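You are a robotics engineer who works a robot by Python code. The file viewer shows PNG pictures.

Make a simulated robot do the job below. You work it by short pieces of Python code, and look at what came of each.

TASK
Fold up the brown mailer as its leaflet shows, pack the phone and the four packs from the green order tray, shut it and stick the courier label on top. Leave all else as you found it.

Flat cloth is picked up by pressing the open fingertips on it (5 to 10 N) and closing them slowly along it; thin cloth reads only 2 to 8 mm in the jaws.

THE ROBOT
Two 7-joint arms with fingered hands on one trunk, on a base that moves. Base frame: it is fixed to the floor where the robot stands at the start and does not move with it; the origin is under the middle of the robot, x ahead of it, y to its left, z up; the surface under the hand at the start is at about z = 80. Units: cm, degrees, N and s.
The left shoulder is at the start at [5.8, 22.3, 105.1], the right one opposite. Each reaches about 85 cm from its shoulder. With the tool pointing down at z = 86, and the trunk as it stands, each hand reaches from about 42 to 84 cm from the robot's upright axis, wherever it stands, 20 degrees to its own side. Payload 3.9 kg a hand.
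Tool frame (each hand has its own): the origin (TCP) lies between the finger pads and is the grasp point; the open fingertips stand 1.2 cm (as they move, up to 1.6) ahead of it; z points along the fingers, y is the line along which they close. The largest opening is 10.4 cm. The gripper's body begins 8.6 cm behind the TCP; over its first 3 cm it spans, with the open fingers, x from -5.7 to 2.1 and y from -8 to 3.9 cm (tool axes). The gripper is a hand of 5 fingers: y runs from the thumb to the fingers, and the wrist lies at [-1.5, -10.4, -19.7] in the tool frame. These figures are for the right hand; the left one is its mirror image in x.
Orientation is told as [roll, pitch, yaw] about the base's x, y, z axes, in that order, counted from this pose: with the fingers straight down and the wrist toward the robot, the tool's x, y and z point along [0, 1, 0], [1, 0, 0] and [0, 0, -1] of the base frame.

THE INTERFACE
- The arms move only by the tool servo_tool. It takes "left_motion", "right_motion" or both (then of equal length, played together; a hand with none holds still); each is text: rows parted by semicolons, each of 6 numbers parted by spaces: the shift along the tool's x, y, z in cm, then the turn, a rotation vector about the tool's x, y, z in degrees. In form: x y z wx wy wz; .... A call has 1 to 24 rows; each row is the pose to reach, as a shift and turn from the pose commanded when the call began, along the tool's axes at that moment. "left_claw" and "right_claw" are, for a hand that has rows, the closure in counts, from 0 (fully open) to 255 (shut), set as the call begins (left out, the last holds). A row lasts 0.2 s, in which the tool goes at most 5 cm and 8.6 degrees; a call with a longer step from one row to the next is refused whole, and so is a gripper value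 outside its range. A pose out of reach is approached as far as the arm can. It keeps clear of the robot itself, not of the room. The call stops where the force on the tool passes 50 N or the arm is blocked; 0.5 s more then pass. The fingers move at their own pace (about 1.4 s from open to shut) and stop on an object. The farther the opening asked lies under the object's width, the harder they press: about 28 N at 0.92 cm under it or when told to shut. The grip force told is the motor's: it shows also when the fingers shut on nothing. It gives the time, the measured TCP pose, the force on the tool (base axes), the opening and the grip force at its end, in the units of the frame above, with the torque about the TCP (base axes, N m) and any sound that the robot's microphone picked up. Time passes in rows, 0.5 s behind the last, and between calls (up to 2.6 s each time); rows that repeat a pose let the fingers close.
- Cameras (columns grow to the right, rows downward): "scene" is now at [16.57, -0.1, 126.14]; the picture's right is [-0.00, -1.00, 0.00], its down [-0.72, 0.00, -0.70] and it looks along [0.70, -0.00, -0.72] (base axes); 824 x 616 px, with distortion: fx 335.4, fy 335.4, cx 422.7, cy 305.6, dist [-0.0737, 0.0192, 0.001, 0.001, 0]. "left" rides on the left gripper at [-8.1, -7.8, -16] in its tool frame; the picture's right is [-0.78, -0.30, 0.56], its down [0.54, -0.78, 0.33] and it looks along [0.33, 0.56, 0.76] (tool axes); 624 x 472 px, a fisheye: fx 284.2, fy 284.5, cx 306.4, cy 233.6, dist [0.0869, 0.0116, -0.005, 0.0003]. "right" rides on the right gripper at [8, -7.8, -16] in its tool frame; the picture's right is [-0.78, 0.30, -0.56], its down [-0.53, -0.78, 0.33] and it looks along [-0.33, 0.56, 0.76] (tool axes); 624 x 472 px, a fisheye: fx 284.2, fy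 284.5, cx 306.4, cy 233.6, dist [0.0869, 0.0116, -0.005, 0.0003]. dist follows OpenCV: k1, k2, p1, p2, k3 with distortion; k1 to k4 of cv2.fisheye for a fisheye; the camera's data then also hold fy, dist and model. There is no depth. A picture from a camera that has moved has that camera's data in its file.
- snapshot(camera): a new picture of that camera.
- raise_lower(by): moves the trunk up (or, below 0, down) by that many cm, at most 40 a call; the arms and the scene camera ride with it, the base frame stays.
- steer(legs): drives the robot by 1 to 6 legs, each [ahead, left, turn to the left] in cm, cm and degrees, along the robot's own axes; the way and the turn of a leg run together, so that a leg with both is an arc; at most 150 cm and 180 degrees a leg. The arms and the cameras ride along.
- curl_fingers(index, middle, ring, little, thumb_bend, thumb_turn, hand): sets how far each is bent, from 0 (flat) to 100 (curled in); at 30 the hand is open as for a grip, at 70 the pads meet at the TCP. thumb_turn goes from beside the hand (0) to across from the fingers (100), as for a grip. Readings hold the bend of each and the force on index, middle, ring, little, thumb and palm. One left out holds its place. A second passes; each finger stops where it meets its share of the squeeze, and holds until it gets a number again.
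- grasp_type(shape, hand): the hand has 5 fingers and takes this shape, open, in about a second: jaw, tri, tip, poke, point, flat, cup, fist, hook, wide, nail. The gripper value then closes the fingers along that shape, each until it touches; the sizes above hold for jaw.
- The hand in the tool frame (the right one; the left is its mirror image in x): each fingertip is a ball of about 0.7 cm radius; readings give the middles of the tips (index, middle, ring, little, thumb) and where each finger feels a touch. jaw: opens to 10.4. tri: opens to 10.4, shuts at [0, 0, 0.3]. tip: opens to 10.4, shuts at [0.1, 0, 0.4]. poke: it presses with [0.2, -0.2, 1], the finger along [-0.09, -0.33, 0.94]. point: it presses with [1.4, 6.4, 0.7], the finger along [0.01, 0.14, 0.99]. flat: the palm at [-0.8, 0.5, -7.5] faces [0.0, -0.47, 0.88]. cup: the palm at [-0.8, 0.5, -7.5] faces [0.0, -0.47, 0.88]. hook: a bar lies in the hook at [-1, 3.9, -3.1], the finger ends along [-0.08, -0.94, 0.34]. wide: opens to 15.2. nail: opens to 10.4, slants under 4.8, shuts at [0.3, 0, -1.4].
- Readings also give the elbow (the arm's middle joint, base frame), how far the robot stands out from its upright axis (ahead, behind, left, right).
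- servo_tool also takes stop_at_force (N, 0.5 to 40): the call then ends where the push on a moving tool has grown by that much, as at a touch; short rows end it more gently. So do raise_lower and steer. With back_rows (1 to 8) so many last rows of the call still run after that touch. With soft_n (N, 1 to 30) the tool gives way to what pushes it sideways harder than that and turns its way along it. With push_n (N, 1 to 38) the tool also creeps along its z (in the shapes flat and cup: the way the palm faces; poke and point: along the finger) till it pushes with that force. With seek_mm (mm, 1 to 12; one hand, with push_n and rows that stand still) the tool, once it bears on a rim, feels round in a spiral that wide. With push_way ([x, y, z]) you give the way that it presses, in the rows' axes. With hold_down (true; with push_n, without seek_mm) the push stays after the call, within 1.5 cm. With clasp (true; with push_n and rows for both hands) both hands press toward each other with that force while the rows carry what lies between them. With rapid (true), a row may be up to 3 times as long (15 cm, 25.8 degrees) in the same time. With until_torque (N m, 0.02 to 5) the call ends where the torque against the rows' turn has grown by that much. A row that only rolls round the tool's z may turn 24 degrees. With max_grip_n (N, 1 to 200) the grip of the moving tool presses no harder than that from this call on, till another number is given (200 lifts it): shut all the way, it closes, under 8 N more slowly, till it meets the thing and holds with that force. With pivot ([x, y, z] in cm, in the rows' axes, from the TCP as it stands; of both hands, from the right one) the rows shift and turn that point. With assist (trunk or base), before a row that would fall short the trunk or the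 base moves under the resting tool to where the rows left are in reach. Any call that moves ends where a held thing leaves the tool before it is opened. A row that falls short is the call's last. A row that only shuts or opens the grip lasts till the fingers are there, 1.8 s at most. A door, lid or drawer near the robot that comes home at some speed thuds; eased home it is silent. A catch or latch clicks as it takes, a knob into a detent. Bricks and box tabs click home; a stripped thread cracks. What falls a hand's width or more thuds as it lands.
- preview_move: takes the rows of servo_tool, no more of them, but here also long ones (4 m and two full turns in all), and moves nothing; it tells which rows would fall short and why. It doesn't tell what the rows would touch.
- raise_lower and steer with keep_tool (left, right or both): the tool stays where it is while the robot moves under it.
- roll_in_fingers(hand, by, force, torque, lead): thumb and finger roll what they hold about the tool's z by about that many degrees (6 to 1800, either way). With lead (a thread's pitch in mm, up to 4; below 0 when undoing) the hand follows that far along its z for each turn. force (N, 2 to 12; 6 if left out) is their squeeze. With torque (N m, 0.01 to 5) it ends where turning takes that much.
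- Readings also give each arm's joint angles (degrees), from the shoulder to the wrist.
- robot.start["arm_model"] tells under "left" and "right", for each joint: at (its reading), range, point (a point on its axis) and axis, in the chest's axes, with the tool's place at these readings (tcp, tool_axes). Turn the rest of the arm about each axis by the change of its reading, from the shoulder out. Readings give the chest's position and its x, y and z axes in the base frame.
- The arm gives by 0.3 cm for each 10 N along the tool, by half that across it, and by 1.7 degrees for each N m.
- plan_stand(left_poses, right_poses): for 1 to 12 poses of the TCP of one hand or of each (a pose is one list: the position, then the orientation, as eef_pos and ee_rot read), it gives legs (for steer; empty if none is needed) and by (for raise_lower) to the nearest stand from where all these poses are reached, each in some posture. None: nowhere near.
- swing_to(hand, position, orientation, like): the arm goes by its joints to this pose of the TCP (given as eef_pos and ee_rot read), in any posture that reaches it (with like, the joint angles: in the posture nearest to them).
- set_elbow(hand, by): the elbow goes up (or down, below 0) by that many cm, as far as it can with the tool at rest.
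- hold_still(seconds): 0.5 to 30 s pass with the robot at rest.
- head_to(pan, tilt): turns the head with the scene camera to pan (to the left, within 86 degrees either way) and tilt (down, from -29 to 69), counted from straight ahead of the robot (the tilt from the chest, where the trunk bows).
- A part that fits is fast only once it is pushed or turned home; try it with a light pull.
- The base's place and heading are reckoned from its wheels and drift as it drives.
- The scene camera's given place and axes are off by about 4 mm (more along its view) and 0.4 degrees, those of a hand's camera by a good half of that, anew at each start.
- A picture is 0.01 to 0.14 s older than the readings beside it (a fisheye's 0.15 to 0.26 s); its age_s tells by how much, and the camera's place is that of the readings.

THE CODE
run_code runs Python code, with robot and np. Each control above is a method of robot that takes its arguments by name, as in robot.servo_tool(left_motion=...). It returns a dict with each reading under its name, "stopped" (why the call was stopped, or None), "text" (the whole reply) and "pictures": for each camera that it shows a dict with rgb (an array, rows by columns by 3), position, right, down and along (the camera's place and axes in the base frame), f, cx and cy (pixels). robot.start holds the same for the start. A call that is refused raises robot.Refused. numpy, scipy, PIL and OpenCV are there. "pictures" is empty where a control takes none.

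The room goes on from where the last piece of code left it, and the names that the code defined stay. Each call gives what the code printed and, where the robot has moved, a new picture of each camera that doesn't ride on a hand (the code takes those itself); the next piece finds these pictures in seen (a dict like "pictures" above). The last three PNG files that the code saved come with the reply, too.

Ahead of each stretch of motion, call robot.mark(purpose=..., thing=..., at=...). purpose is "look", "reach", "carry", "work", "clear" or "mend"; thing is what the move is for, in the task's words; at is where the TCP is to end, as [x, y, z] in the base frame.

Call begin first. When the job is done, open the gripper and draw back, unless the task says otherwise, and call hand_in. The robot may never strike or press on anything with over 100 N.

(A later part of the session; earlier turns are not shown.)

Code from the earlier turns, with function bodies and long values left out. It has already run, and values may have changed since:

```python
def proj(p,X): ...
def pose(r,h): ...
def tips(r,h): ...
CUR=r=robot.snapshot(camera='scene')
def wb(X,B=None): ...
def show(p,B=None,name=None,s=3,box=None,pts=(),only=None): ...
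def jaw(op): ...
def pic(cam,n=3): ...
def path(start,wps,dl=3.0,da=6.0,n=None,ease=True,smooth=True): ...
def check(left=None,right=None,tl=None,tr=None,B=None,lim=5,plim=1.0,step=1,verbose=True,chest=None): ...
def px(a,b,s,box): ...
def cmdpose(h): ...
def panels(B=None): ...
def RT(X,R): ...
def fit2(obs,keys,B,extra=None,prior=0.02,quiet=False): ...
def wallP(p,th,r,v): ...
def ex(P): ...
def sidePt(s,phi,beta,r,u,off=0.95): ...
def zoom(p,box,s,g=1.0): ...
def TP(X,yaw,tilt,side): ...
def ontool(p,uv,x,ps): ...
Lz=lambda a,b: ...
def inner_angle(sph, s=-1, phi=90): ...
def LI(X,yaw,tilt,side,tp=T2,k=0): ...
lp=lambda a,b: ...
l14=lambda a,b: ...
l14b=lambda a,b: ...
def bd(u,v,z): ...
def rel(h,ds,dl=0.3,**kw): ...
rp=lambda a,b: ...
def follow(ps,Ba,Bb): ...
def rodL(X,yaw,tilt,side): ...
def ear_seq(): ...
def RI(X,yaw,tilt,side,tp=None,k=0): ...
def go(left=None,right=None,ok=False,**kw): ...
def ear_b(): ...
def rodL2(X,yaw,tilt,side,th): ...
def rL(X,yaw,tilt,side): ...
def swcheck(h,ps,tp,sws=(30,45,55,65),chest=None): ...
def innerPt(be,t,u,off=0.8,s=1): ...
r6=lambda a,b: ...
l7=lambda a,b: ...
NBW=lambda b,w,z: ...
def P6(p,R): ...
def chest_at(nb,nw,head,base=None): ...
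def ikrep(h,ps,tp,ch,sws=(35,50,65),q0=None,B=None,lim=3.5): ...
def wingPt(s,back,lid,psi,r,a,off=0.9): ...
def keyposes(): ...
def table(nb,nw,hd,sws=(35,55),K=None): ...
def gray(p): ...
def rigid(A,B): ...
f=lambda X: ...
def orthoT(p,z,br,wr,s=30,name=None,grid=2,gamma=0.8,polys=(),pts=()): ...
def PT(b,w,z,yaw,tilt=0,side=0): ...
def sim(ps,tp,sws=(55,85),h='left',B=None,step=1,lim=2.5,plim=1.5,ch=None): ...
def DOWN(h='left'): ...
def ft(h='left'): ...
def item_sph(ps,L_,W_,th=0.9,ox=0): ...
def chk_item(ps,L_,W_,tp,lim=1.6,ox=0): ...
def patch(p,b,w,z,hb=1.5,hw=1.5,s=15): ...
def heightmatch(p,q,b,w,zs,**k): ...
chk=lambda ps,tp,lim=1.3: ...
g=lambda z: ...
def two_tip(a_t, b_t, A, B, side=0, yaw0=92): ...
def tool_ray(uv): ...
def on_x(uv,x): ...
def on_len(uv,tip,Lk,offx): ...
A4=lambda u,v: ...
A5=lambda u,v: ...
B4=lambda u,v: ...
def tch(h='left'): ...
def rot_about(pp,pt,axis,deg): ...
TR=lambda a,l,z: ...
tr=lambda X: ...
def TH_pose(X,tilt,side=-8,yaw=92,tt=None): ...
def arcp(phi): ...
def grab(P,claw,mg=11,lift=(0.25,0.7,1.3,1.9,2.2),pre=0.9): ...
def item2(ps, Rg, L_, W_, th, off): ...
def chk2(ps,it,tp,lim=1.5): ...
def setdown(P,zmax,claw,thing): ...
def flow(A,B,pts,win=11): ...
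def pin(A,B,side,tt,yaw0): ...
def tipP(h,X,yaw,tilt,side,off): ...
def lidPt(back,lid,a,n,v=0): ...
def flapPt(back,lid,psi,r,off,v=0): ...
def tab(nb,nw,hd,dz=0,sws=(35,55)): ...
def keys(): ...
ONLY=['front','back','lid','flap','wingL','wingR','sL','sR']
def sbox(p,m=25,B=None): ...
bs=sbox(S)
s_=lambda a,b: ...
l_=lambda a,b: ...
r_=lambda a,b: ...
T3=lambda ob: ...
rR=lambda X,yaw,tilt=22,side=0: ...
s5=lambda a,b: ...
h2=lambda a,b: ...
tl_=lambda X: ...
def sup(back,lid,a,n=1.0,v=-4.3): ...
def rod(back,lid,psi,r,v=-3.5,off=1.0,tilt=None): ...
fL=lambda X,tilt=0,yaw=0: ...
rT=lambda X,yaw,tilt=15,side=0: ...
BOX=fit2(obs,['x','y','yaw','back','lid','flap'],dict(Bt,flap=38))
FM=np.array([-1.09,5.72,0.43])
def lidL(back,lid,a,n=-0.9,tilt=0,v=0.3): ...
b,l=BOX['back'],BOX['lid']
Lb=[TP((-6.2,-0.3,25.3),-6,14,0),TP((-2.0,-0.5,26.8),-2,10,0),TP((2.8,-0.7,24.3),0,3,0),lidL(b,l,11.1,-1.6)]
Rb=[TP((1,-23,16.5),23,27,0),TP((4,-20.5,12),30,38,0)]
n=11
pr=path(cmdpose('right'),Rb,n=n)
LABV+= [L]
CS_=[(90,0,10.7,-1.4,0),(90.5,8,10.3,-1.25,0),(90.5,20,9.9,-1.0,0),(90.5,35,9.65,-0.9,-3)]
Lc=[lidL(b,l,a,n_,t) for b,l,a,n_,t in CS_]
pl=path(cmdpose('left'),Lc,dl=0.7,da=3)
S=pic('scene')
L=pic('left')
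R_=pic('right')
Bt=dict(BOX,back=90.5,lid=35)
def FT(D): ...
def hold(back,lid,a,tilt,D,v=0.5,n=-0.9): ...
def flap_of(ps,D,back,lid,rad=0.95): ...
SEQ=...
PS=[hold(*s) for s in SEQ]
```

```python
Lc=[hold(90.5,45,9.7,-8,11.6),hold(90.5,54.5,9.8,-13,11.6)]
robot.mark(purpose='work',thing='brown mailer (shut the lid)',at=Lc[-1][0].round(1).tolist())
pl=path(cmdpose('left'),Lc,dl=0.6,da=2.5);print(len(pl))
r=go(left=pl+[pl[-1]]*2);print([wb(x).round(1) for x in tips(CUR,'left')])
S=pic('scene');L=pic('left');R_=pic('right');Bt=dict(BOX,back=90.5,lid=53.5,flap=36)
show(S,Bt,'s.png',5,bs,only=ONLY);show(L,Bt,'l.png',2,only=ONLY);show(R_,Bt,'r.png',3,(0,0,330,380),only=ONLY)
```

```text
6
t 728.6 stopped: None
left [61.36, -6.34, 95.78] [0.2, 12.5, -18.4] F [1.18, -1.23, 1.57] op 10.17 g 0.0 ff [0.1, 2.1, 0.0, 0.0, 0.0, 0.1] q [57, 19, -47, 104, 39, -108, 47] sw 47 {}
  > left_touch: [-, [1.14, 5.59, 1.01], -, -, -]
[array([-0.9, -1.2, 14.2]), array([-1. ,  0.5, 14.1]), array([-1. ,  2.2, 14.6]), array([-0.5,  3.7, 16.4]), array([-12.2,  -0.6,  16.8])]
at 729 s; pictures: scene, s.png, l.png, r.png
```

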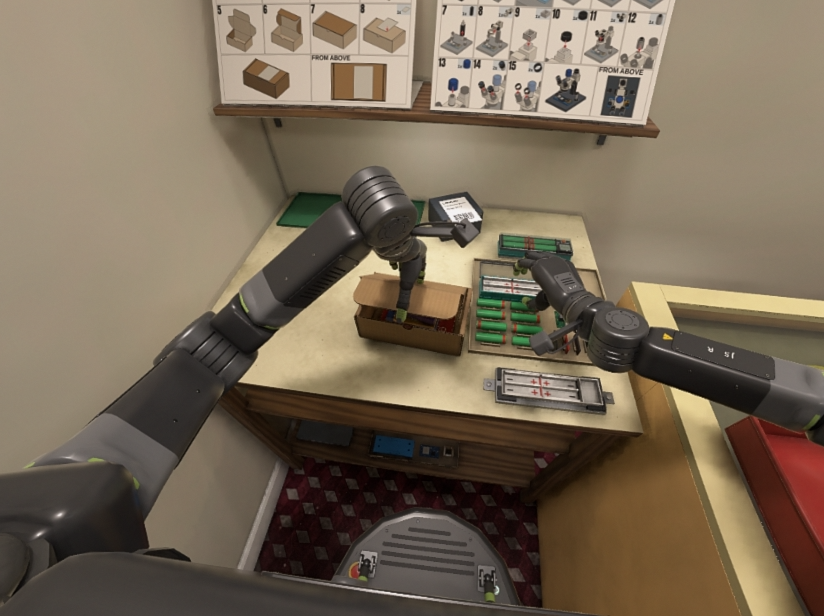

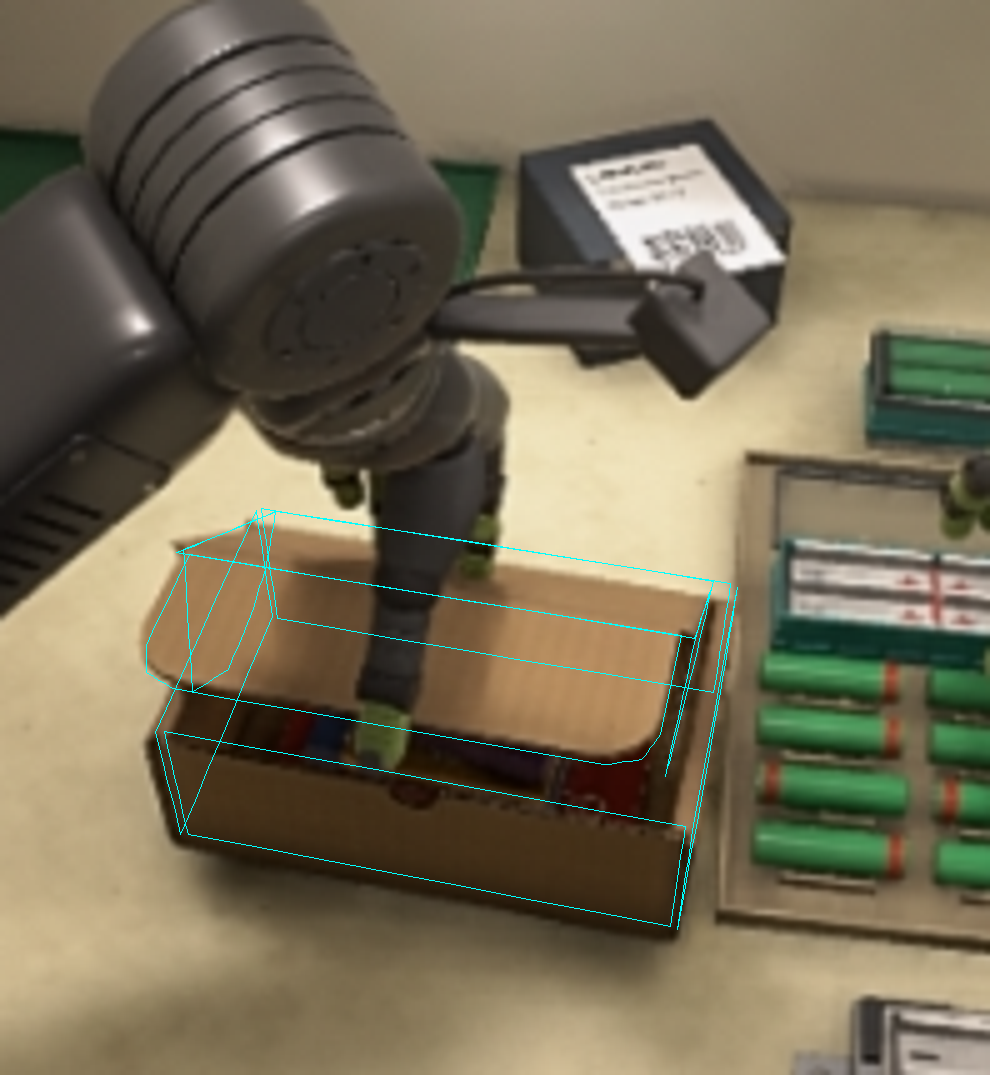

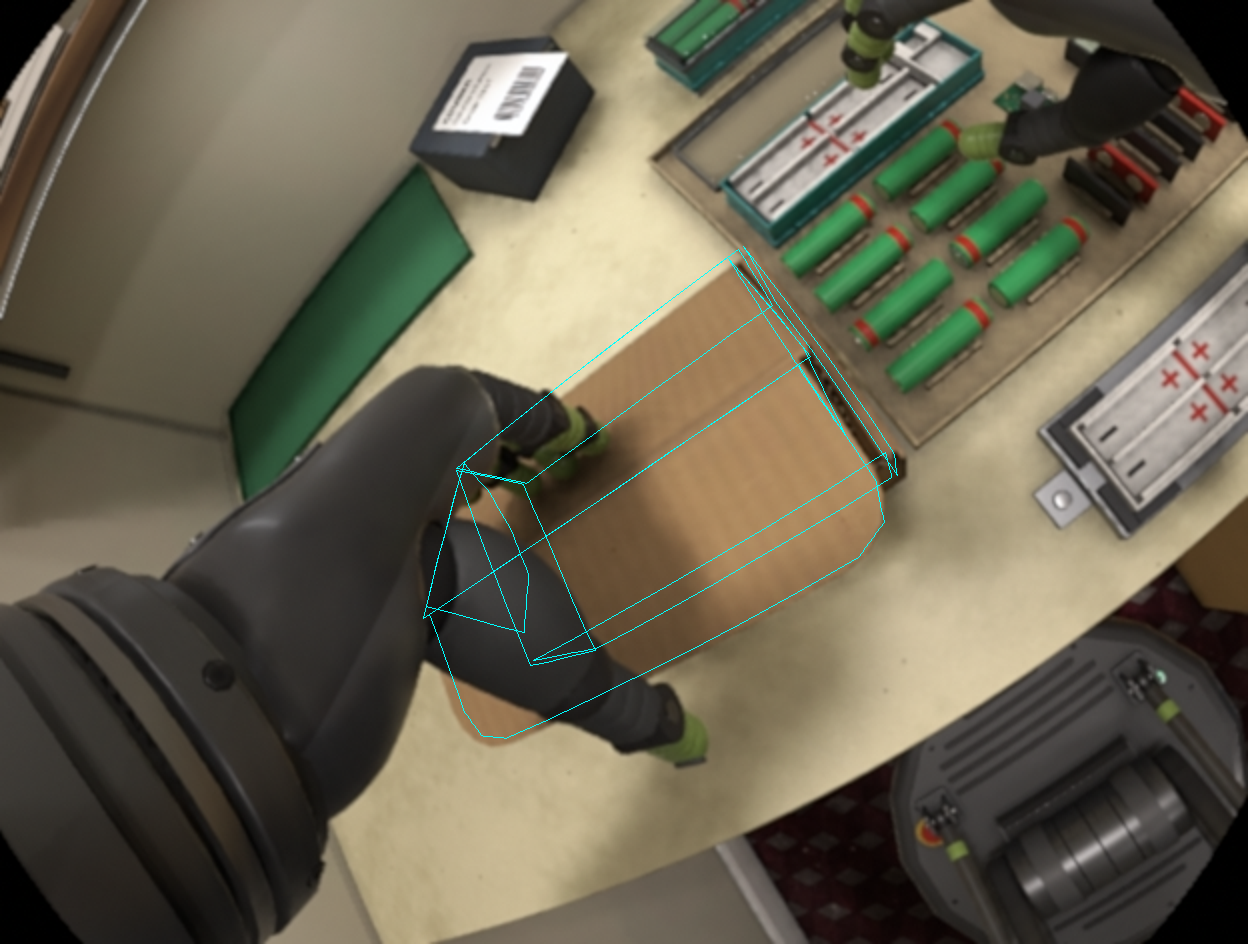

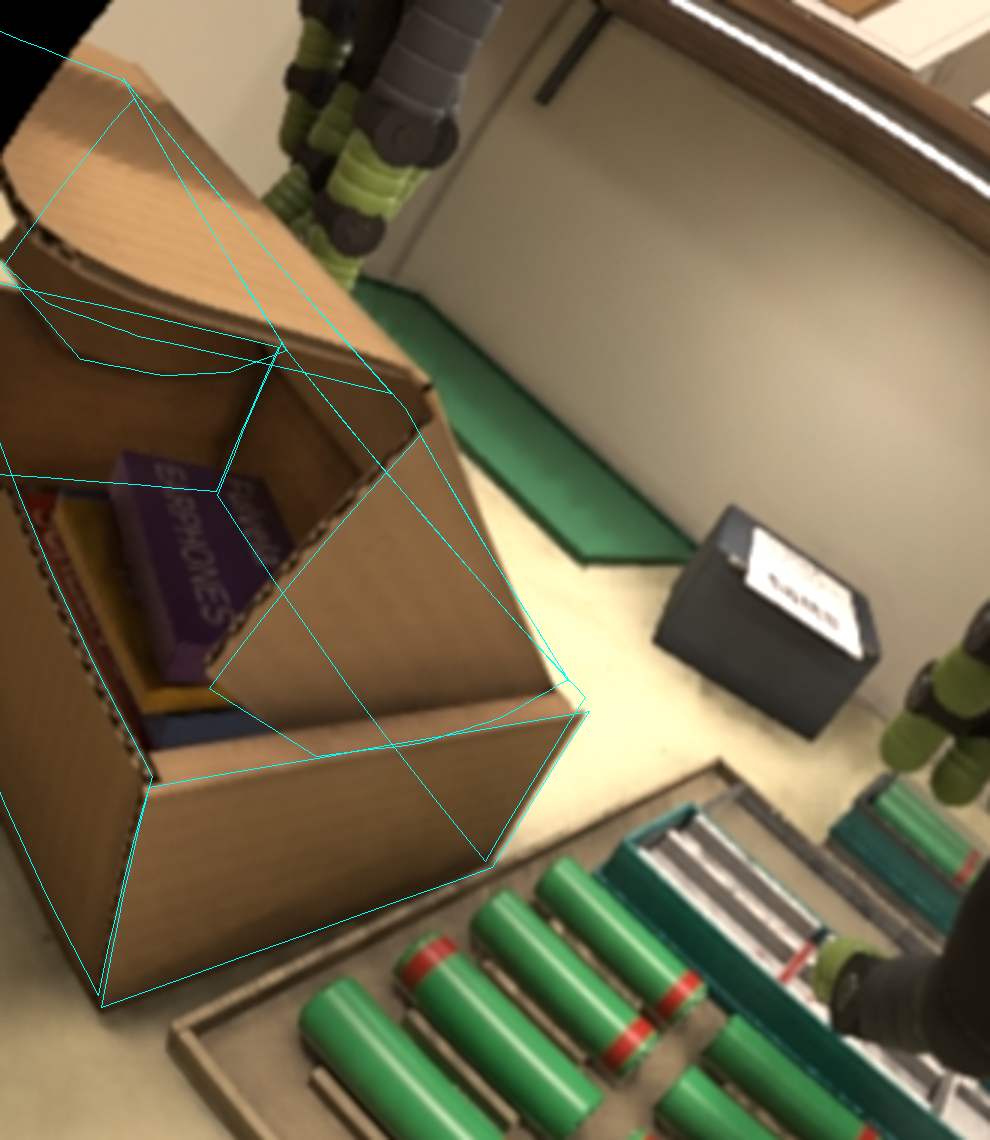

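```python
LABV.append(L)
r3=lambda a,b:px(a,b,3,(0,0))
obs=[(S,s5(700,631),'lid',3),(S,s5(176,545),'lid',2),(S,s5(680,835),'front',3),(S,s5(674,937),'base',0),(S,s5(157,742),'front',2),(S,s5(176,843),'base',3),(S,s5(726,594),'back',3),(S,s5(250,520),'back',2),
(L,h2(812,352),'lid',3),(L,h2(748,260),'back',3),(L,h2(897,465),'front',3),
(R_,r3(432,386),'lid',3),(R_,r3(132,66),'lid',2),(R_,r3(205,675),'wingR',4),(R_,r3(104,1008),'base',0),(R_,r3(153,780),'front',3),(R_,r3(566,700),'back',3),(R_,r3(95,265),'flap',7)]
BOX=fit2(obs[:-1],['x','y','yaw','back','lid','front','wingR'],dict(Bt,lid=50))
for fl in (30,33,36,39):
    P=panels(dict(BOX,flap=fl))['flap'];print(fl,((proj(S,P[[4,5]])+.5-bs[:2])*5).round(),((proj(R_,P[[5,6,7]])+.5)*3).round())
BOX['flap']=34
print(lidPt(BOX['back'],BOX['lid'],12.35,0),flapPt(BOX['back'],BOX['lid'],34,6.3,0),[wb(x).round(2) for x in tips(CUR,'left')])
show(S,BOX,'s.png',5,bs,only=ONLY);show(R_,BOX,'r.png',3,(0,0,330,380),only=ONLY)
```

```text
{'x': 67.57, 'y': -7.86, 'yaw': -18.18, 'back': 94.11, 'lid': 46.26, 'front': 88.67, 'wingR': 90.51} res [[-0.4, -0.5], [-0.2, -0.1], [1.2, -0.2], [1.1, -1.5], [1.1, -0.4], [1.2, -1.4], [0.7, -0.2], [1.5, -0.2], [-0.9, -0.8], [-1.6, -2.2], [-2.6, -3.3], [-3.9, -2.0], [-1.3, -2.8], [-0.4, 0.2], [-0.3, 0.8], [-5.7, 0.9], [2.6, 0.2]]
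30 [[169. 659.]
 [609. 734.]] [[ 42. 147.]
 [ 93. 196.]
 [178. 248.]]
33 [[170. 666.]
 [608. 741.]] [[ 29. 169.]
 [ 81. 217.]
 [169. 264.]]
36 [[171. 673.]
 [608. 748.]] [[ 18. 192.]
 [ 70. 238.]
 [161. 279.]]
39 [[172. 679.]
 [607. 755.]] [[  9. 215.]
 [ 61. 259.]
 [153. 295.]]
[-3.60491754  0.         15.30839419] [-9.87452741  0.         15.9264493 ] [array([-0.78, -1.1 , 14.23]), array([-0.91,  0.53, 14.13]), array([-0.87,  2.28, 14.55]), array([-0.36,  3.72, 16.43]), array([-12.13,  -0.47,  16.82])]
at 729 s; pictures: s.png, r.png
```

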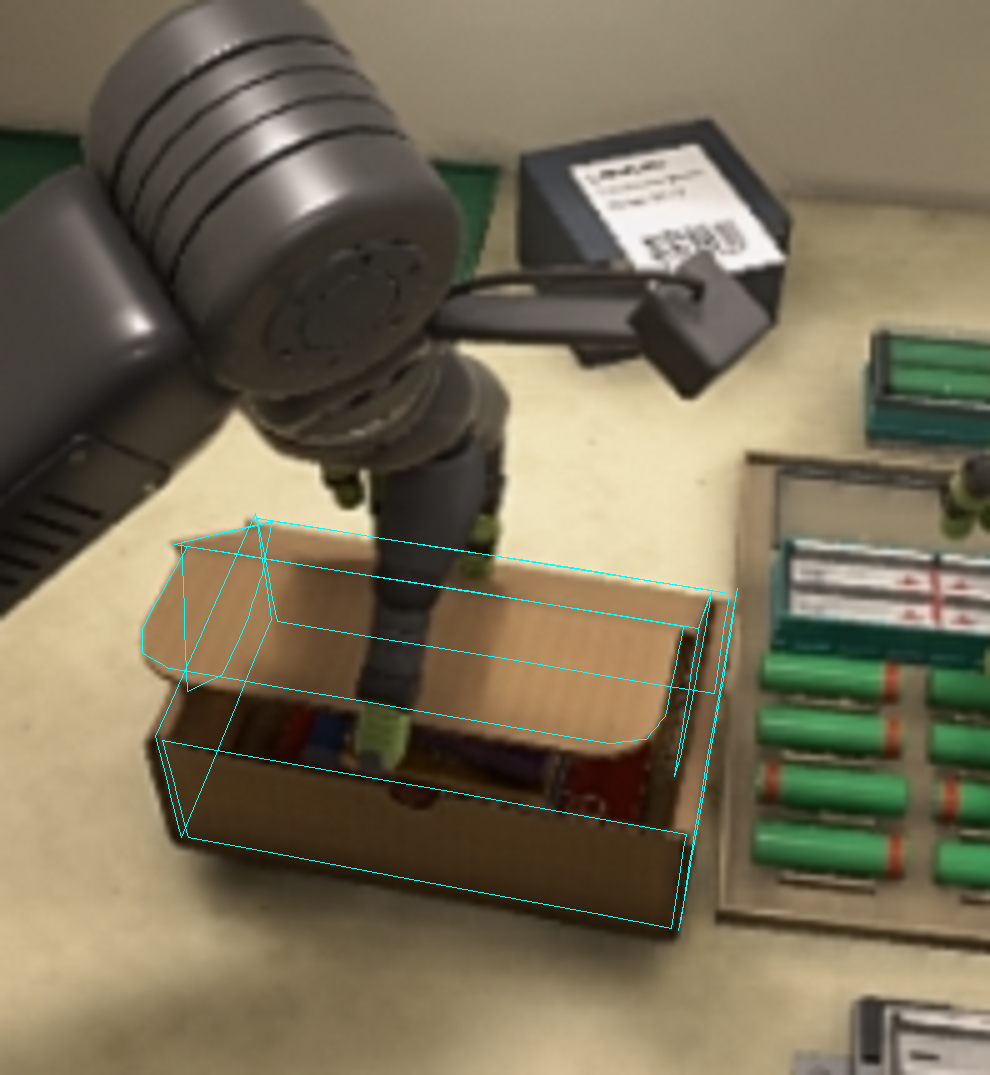

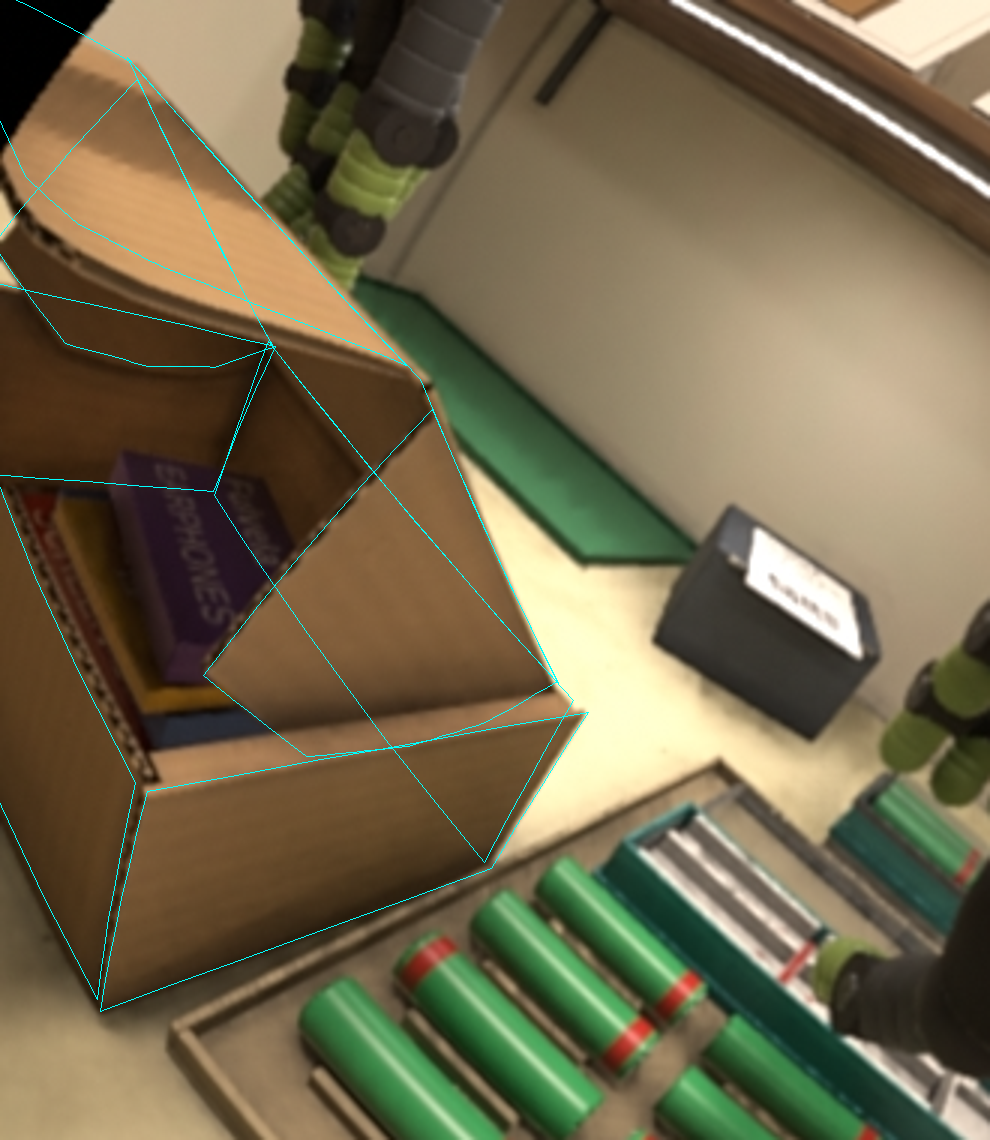

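```python
BOX['flap']=40
A=hold(94.1,49.6,9.55,-13,11.6);print(wb(A[0]),wb(cmdpose('left')[0]))
B1=hold(94.1,49.6,9.6,-13,7.2);B2=hold(93.5,50.3,9.7,0,7.2);B3=hold(93,51,9.8,13,7.2)
C1=hold(93,51,9.8,14,5.8);C2=hold(92,53,9.9,33,5.8)
for ps,D,b,l in((B1,7.2,94.1,49.6),(B3,7.2,93,51),(C1,5.8,93,51),(C2,5.8,92,53)): print(flap_of(ps,D,b,l))
robot.mark(purpose='work',thing='brown mailer (tuck the flap in)',at=C2[0].round(1).tolist())
r=go(left=path(cmdpose('left'),[A],n=2))
r=go(left=path(cmdpose('left'),[B1],n=3,ease=False)+path(B1,[B2,B3],n=7),left_claw=113)
print([wb(x).round(2) for x in tips(CUR,'left')])
S=pic('scene');L=pic('left');R_=pic('right');Bt=dict(BOX,back=93,lid=51,flap=70)
show(S,Bt,'s.png',5,bs,only=ONLY);show(L,Bt,'l.png',2,only=ONLY);show(R_,Bt,'r.png',3,(0,0,330,380),only=ONLY)
```

```text
[-6.75713448 -0.59       15.54231412] [-6.37424814 -0.49341732 15.78      ]
(np.float64(36.8), np.float64(4.21), array([-8.27, -0.59, 15.65]), array([-10.34,   0.  ,  14.69]))
(np.float64(73.2), np.float64(4.89), array([-8.41, -0.59, 12.5 ]), array([-8.96,  0.  , 10.89]))
(np.float64(83.7), np.float64(3.54), array([-7.03, -0.59, 12.72]), array([-8.18,  0.  , 10.04]))
(np.float64(103.7), np.float64(4.3), array([-6.39, -0.59, 10.87]), array([-6.23,  0.  ,  8.66]))
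t 729.3 stopped: None
left [61.01, -6.22, 95.37] [0.0, 13.1, -18.2] F [1.1, -0.1, 1.7] op 10.16 g 0.0 ff [0.3, 2.1, 0.0, 0.0, 0.0, 0.1] q [58, 21, -50, 105, 41, -106, 50] sw 50 {}
  > left_touch: [-, [1.37, 5.88, 1.04], -, -, -]
t 731.7 stopped: None
left [62.36, -6.93, 93.69] [-0.2, -12.3, -18.3] F [-1.2, -0.2, 2.8] op 5.05 g 1.1 ff [0.5, 0.0, 0.6, 0.1, 3.4, 0.0] q [48, 28, -56, 118, 16, -89, 56] sw 53 {}
  > left_touch: [[-0.57, 2.42, 0.83], -, [2.8, 2.31, 0.36], -, [-0.01, -3.39, 0.91]]
[array([-2.17, -1.34, 13.92]), array([-2.1 ,  0.3 , 13.95]), array([-2.47,  2.09, 14.29]), array([-2.78,  3.62, 15.57]), array([-8.69, -0.72, 12.64])]
at 732 s; pictures: scene, s.png, l.png, r.png
```

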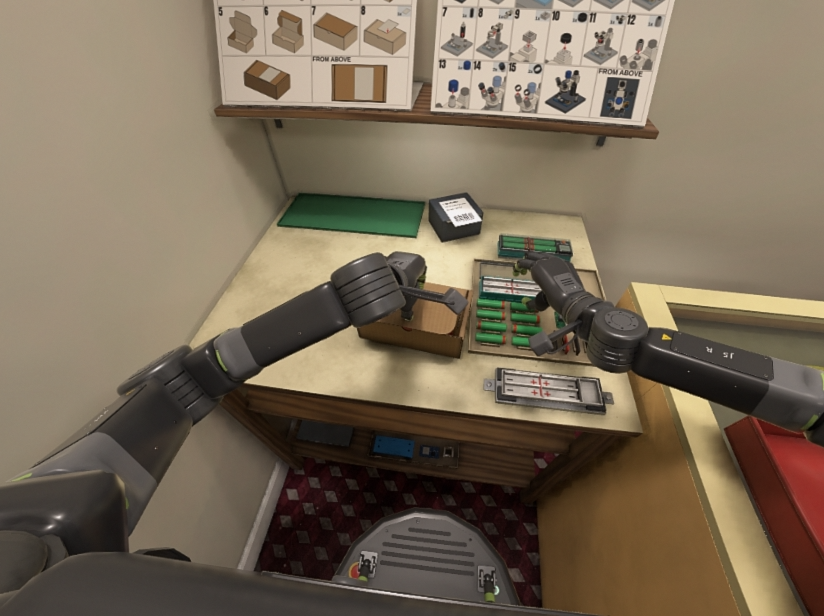

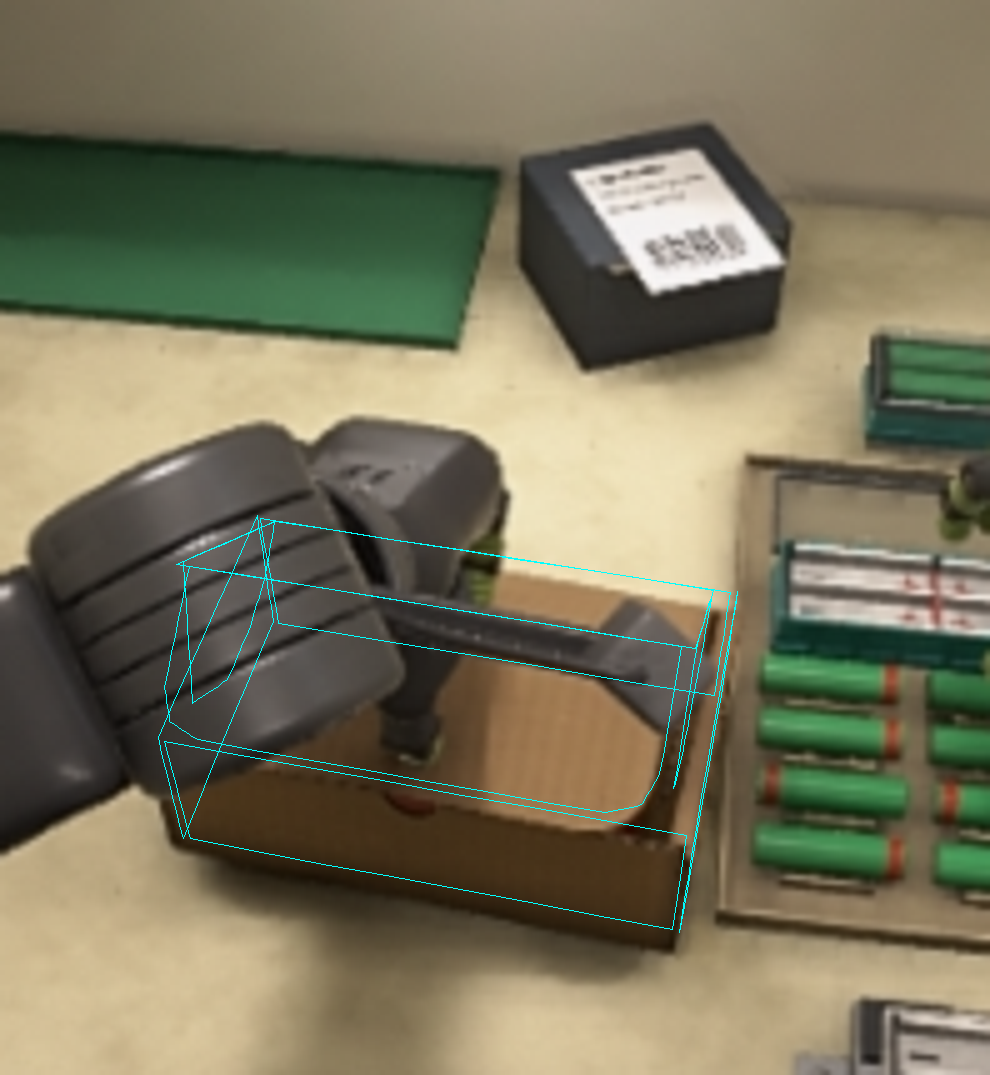

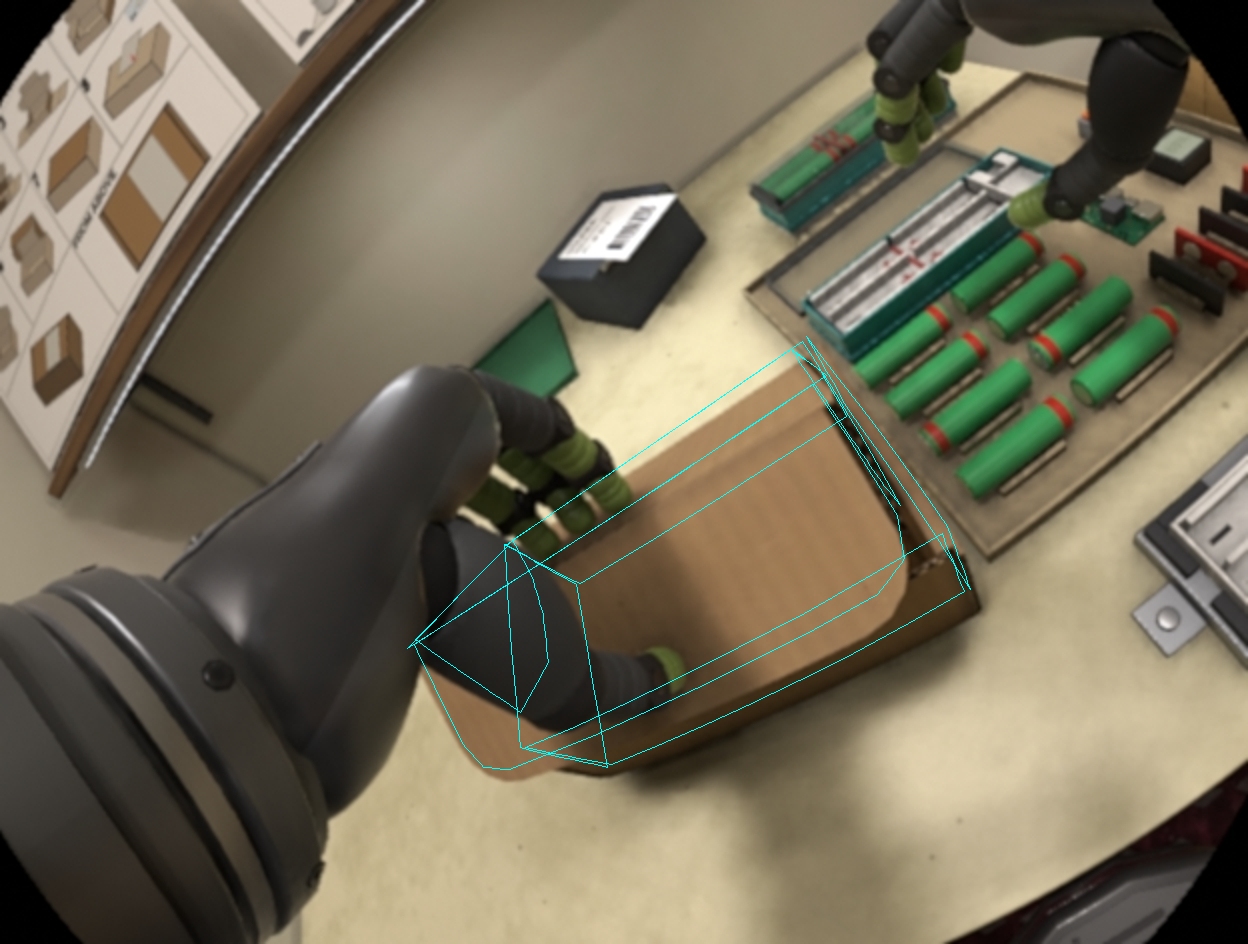

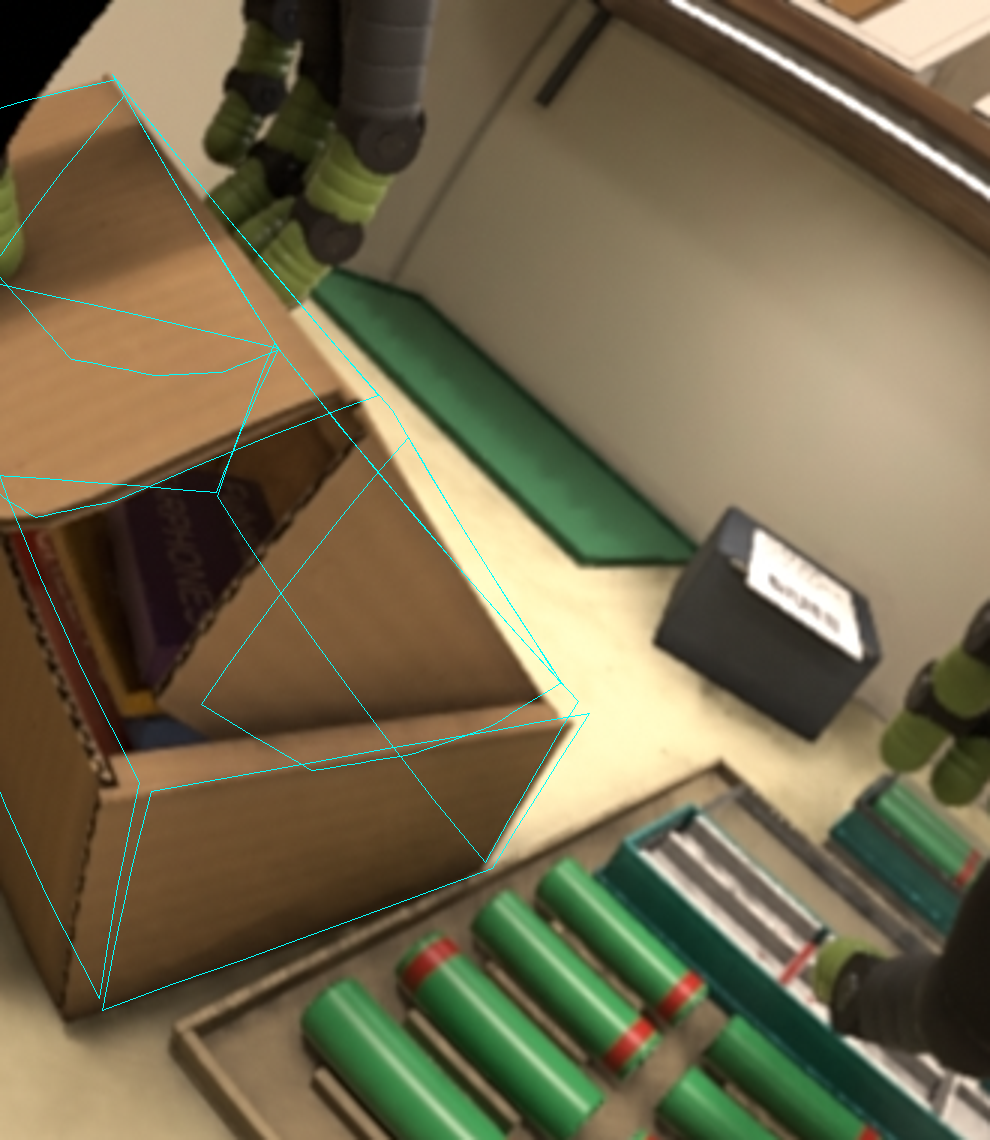

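```python
LABV+=[S,L]
obs=[(S,s5(681,846),'front',3),(S,s5(675,949),'base',0),(S,s5(176,848),'base',3),(S,s5(724,609),'back',3),(S,s5(604,829),'flap',5),
(L,h2(839,402),'lid',3),(L,h2(815,361),'back',3),(L,h2(955,552),'front',3),(L,h2(980,606),'base',0),(L,h2(607,776),'base',3),(L,h2(520,780),'flap',4),(L,h2(868,634),'flap',5),
(R_,r3(356,403),'lid',3),(R_,r3(106,78),'lid',2),(R_,r3(158,698),'wingR',4),(R_,r3(66,1020),'base',0),(R_,r3(108,785),'front',3),(R_,r3(556,712),'back',3)]
BOX=fit2(obs,['x','y','yaw','back','lid','front','flap'],dict(Bt,front=90.5))
b,l=BOX['back'],BOX['lid']
print(lidPt(b,l,12.35,0),flapPt(b,l,BOX['flap'],6.3,0),[wb(x).round(2) for x in tips(CUR,'left')],CUR['left_fingertips'])
show(S,BOX,'s.png',5,bs,only=ONLY);show(L,BOX,'l.png',2,only=ONLY);show(R_,BOX,'r.png',3,(0,0,330,380),only=ONLY)
```

```text
{'x': 66.87, 'y': -7.68, 'yaw': -19.44, 'back': 92.58, 'lid': 51.6, 'front': 91.13, 'flap': 73.7} res [[0.2, 0.6], [-0.2, 0.2], [0.4, -0.4], [1.6, -0.1], [-1.2, 0.6], [0.1, -3.7], [-0.9, -6.2], [-3.1, -1.8], [-0.8, 0.2], [0.3, -0.8], [-2.6, -0.5], [8.7, -8.3], [-2.9, -0.7], [-2.8, -2.8], [-0.3, 3.3], [-0.5, -0.1], [-1.3, -0.1], [1.9, -1.2]]
[-3.91272006  0.         14.67032362] [-8.88530037  0.         10.80206238] [array([-1.42, -1.32, 13.92]), array([-1.39,  0.32, 13.95]), array([-1.79,  2.1 , 14.29]), array([-2.13,  3.62, 15.57]), array([-7.95, -0.84, 12.64])] [[-0.59, 3.05, 0.43], [1.05, 3.12, 0.41], [2.84, 2.83, -0.01], [4.36, 2.8, -1.33], [0.02, -3.59, 0.29]]
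at 732 s; pictures: s.png, l.png, r.png
```

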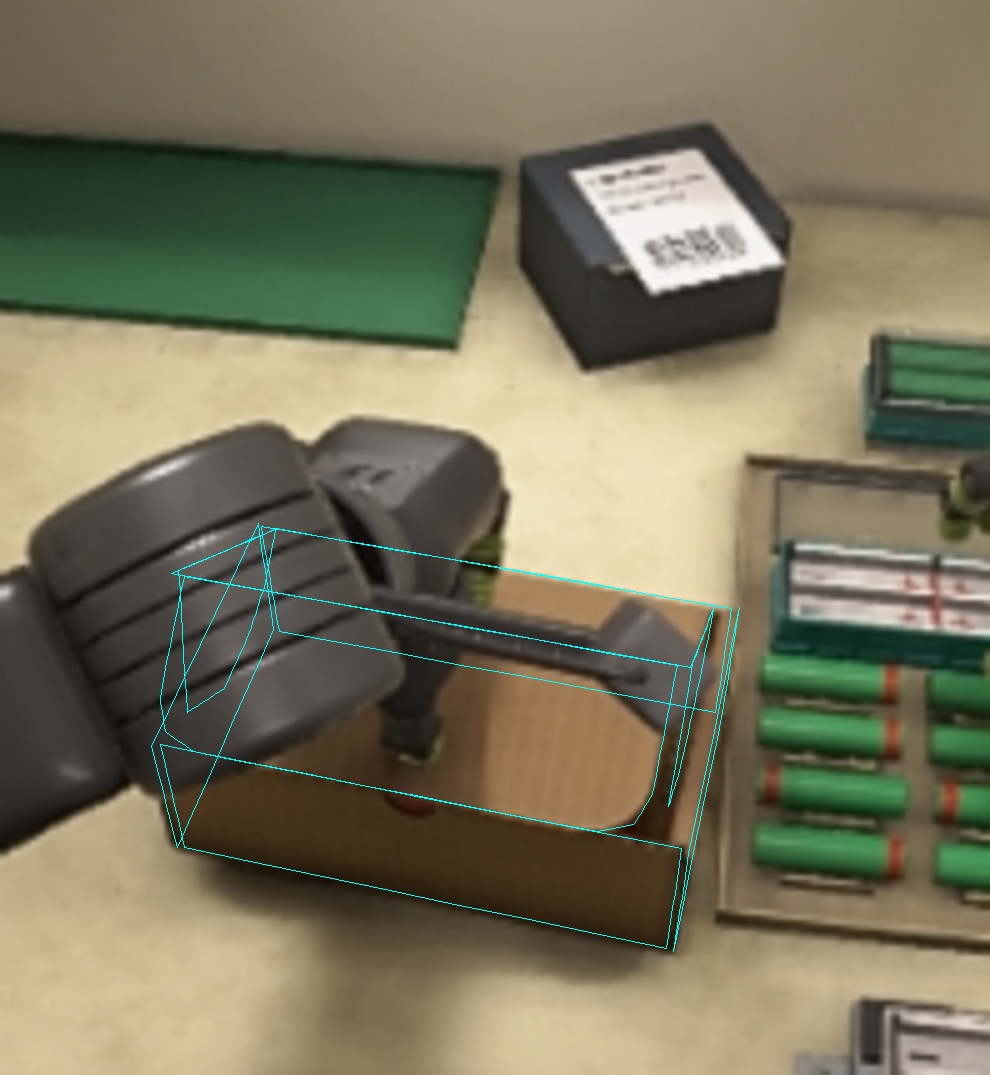

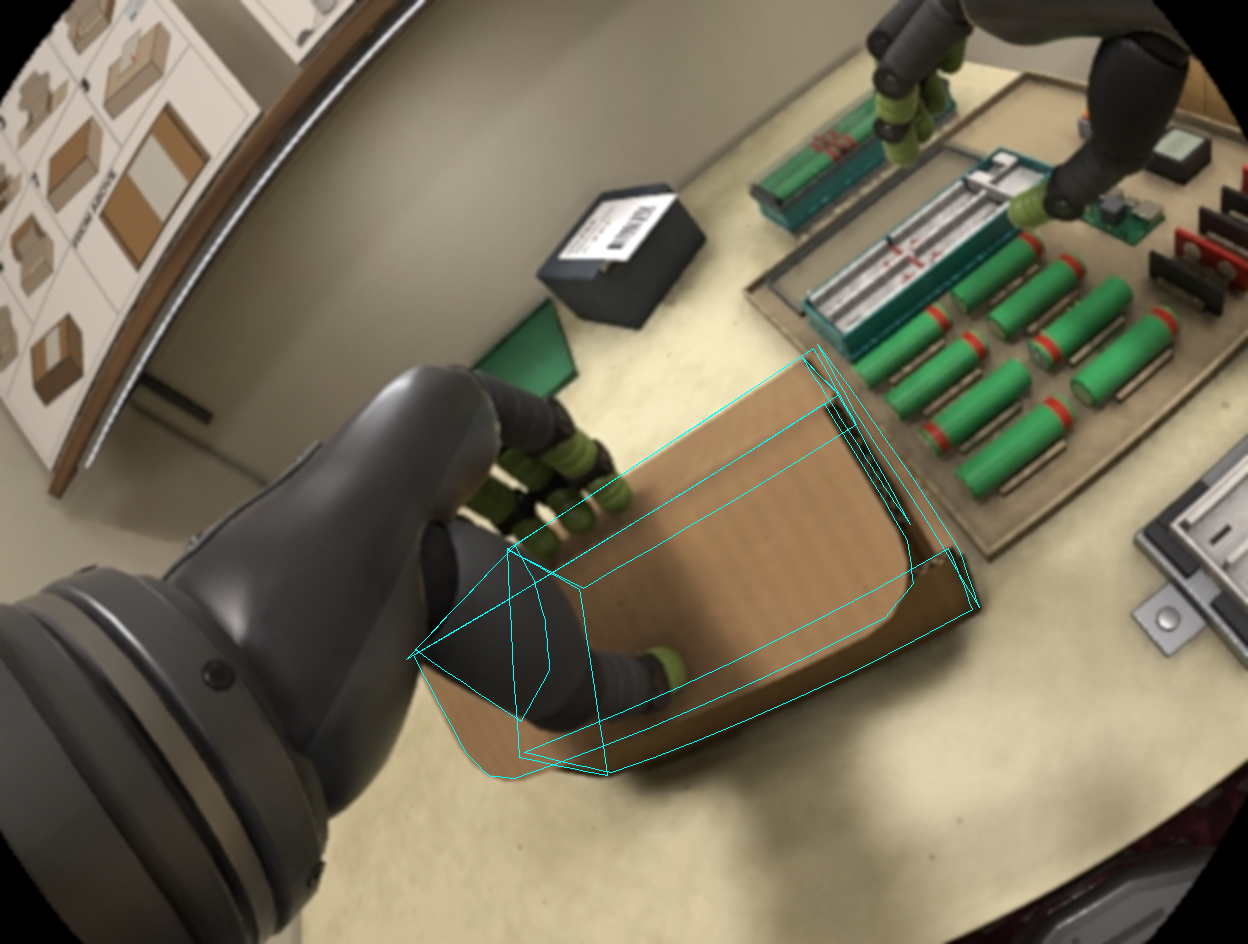

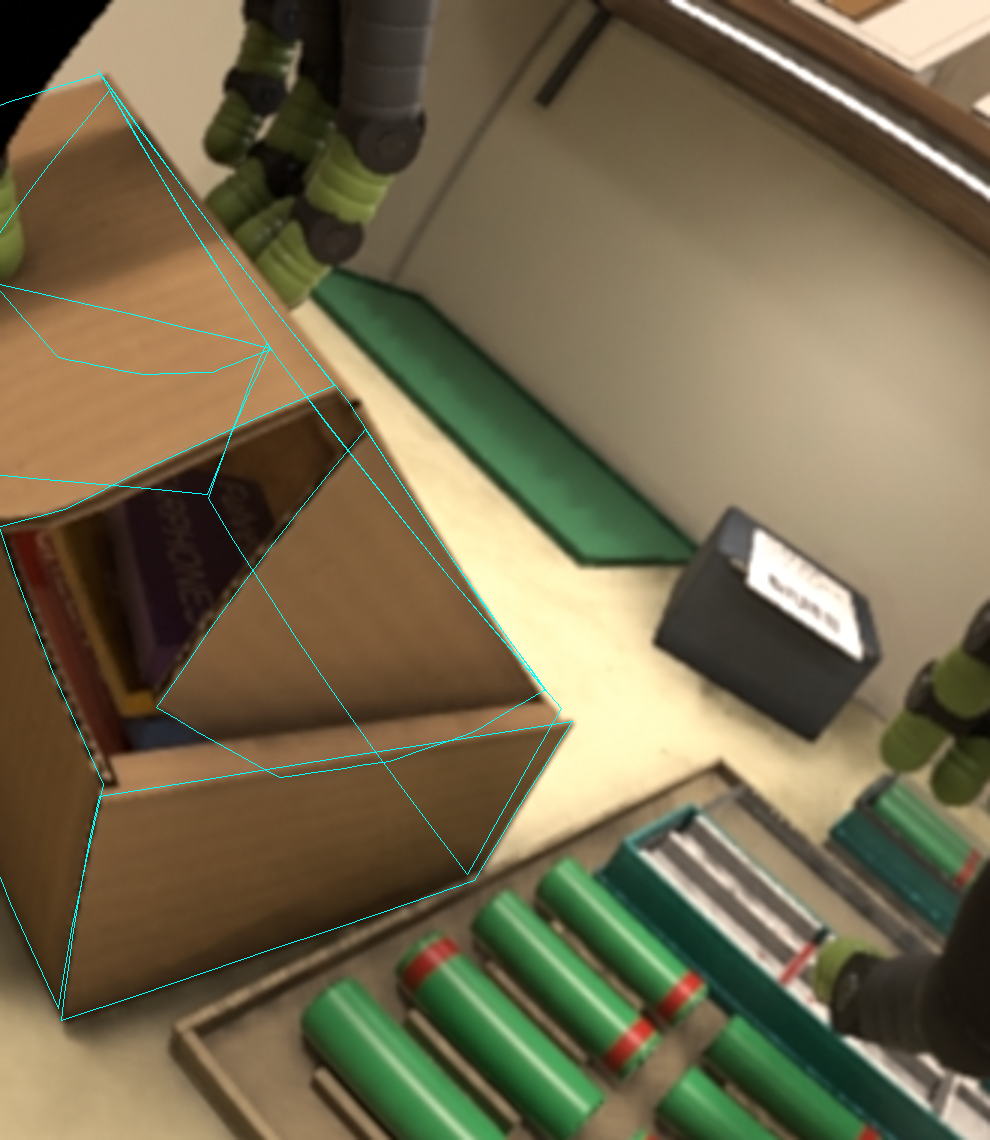

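```python
def FT(D): return np.array([-1.07,D/2-0.23,0.42]),np.array([0,-D/2-0.23,0.3])
print(flap_of(pose(CUR,'left'),6.7,b,l,rad=0.87))
C1=hold(92.5,52,9.9,15,5.8,v=0.3,n=-0.85);C2=hold(92,53.5,9.95,24,5.8,v=0.3,n=-0.85);C3=hold(91.5,55.3,10.0,33,5.8,v=0.3,n=-0.85)
for ps,D,b_,l_2 in((C1,5.8,92.5,52),(C2,5.8,92,53.5),(C3,5.8,91.5,55.3)): print(wb(ps[0]).round(2),flap_of(ps,D,b_,l_2,rad=0.87))
robot.mark(purpose='work',thing='brown mailer (tuck the flap in)',at=C3[0].round(1).tolist())
r=go(left=[C1]+path(C1,[C2,C3],n=6),left_claw=135)
print([wb(x).round(2) for x in tips(CUR,'left')],CUR['left_fingertips'])
S=pic('scene');L=pic('left');R_=pic('right');Bt=dict(BOX,back=91.5,lid=55.3,flap=101)
show(S,Bt,'s.png',5,bs,only=ONLY);show(L,Bt,'l.png',2,only=ONLY);show(R_,Bt,'r.png',3,(0,0,330,380),only=ONLY)
```

```text
(np.float64(73.8), np.float64(4.42), array([-7.94, -0.86, 12.63]), array([-8.88,  0.  , 10.79]))
[-4.14 -0.77 13.6 ] (np.float64(82.7), np.float64(3.69), array([-7.09, -0.77, 12.5 ]), array([-8.22,  0.  ,  9.99]))
[-4.15 -0.77 13.08] (np.float64(92.0), np.float64(4.01), array([-6.89, -0.77, 11.53]), array([-7.39,  0.  ,  9.13]))
[-4.13 -0.77 12.53] (np.float64(100.1), np.float64(4.32), array([-6.59, -0.77, 10.58]), array([-6.57,  0.  ,  8.42]))
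t 733.5 stopped: stopped in row 7 (left hand): the held thing left the tool; the commanded pose is now the measured one
left [62.85, -7.15, 92.97] [0.1, -27.2, -19.2] F [-1.3, 0.4, 1.3] op 4.92 g 0.1 ff [0.0, 0.0, 0.0, 0.0, 2.4, 0.1] q [42, 31, -61, 122, -4, -78, 62] sw 55 {}
  > left_touch: [-, -, -, -, [-0.16, -3.8, 1.14]]
Traceback (most recent call last):
  File "code350", line 6, in <module>
    r=go(left=[C1]+path(C1,[C2,C3],n=6),left_claw=135)
  File "code140", line 4, in go
    if r['stopped'] and not ok and 'stop_at_force' not in kw: raise RuntimeError('STOPPED '+r['stopped'])
                                                              ^^^^^^^^^^^^^^^^^^^^^^^^^^^^^^^^^^^^^^^^^^^
RuntimeError: STOPPED stopped in row 7 (left hand): the held thing left the tool; the commanded pose is now the measured one
at 733 s; pictures: scene
```

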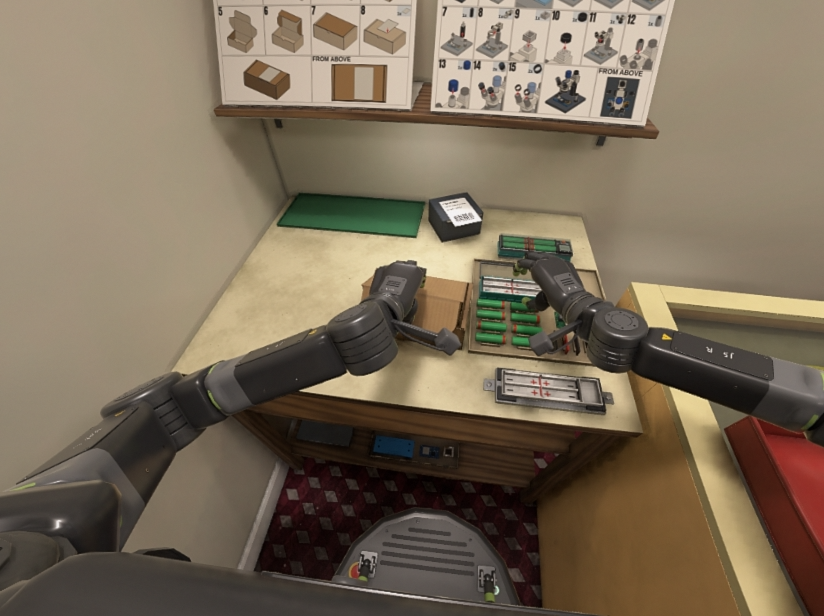

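```python
print([wb(x).round(2) for x in tips(CUR,'left')],CUR['left_fingertips'])
S=pic('scene');L=pic('left');R_=pic('right');Bt=dict(BOX,back=91.5,lid=57,flap=90)
show(S,Bt,'s.png',5,bs,only=ONLY);show(L,Bt,'l.png',2,only=ONLY);show(R_,Bt,'r.png',3,(0,0,330,380),only=ONLY)
```

```text
[array([-0.97, -1.43, 14.05]), array([-1.01,  0.22, 14.03]), array([-1.14,  1.91, 14.36]), array([-1.53,  3.46, 15.62]), array([-6.82, -0.9 , 11.08])] [[-0.61, 3.16, 0.41], [1.05, 3.12, 0.41], [2.74, 3.16, 0.07], [4.29, 3.4, -1.23], [-0.05, -3.4, 0.38]]
at 733 s; pictures: s.png, l.png, r.png
```

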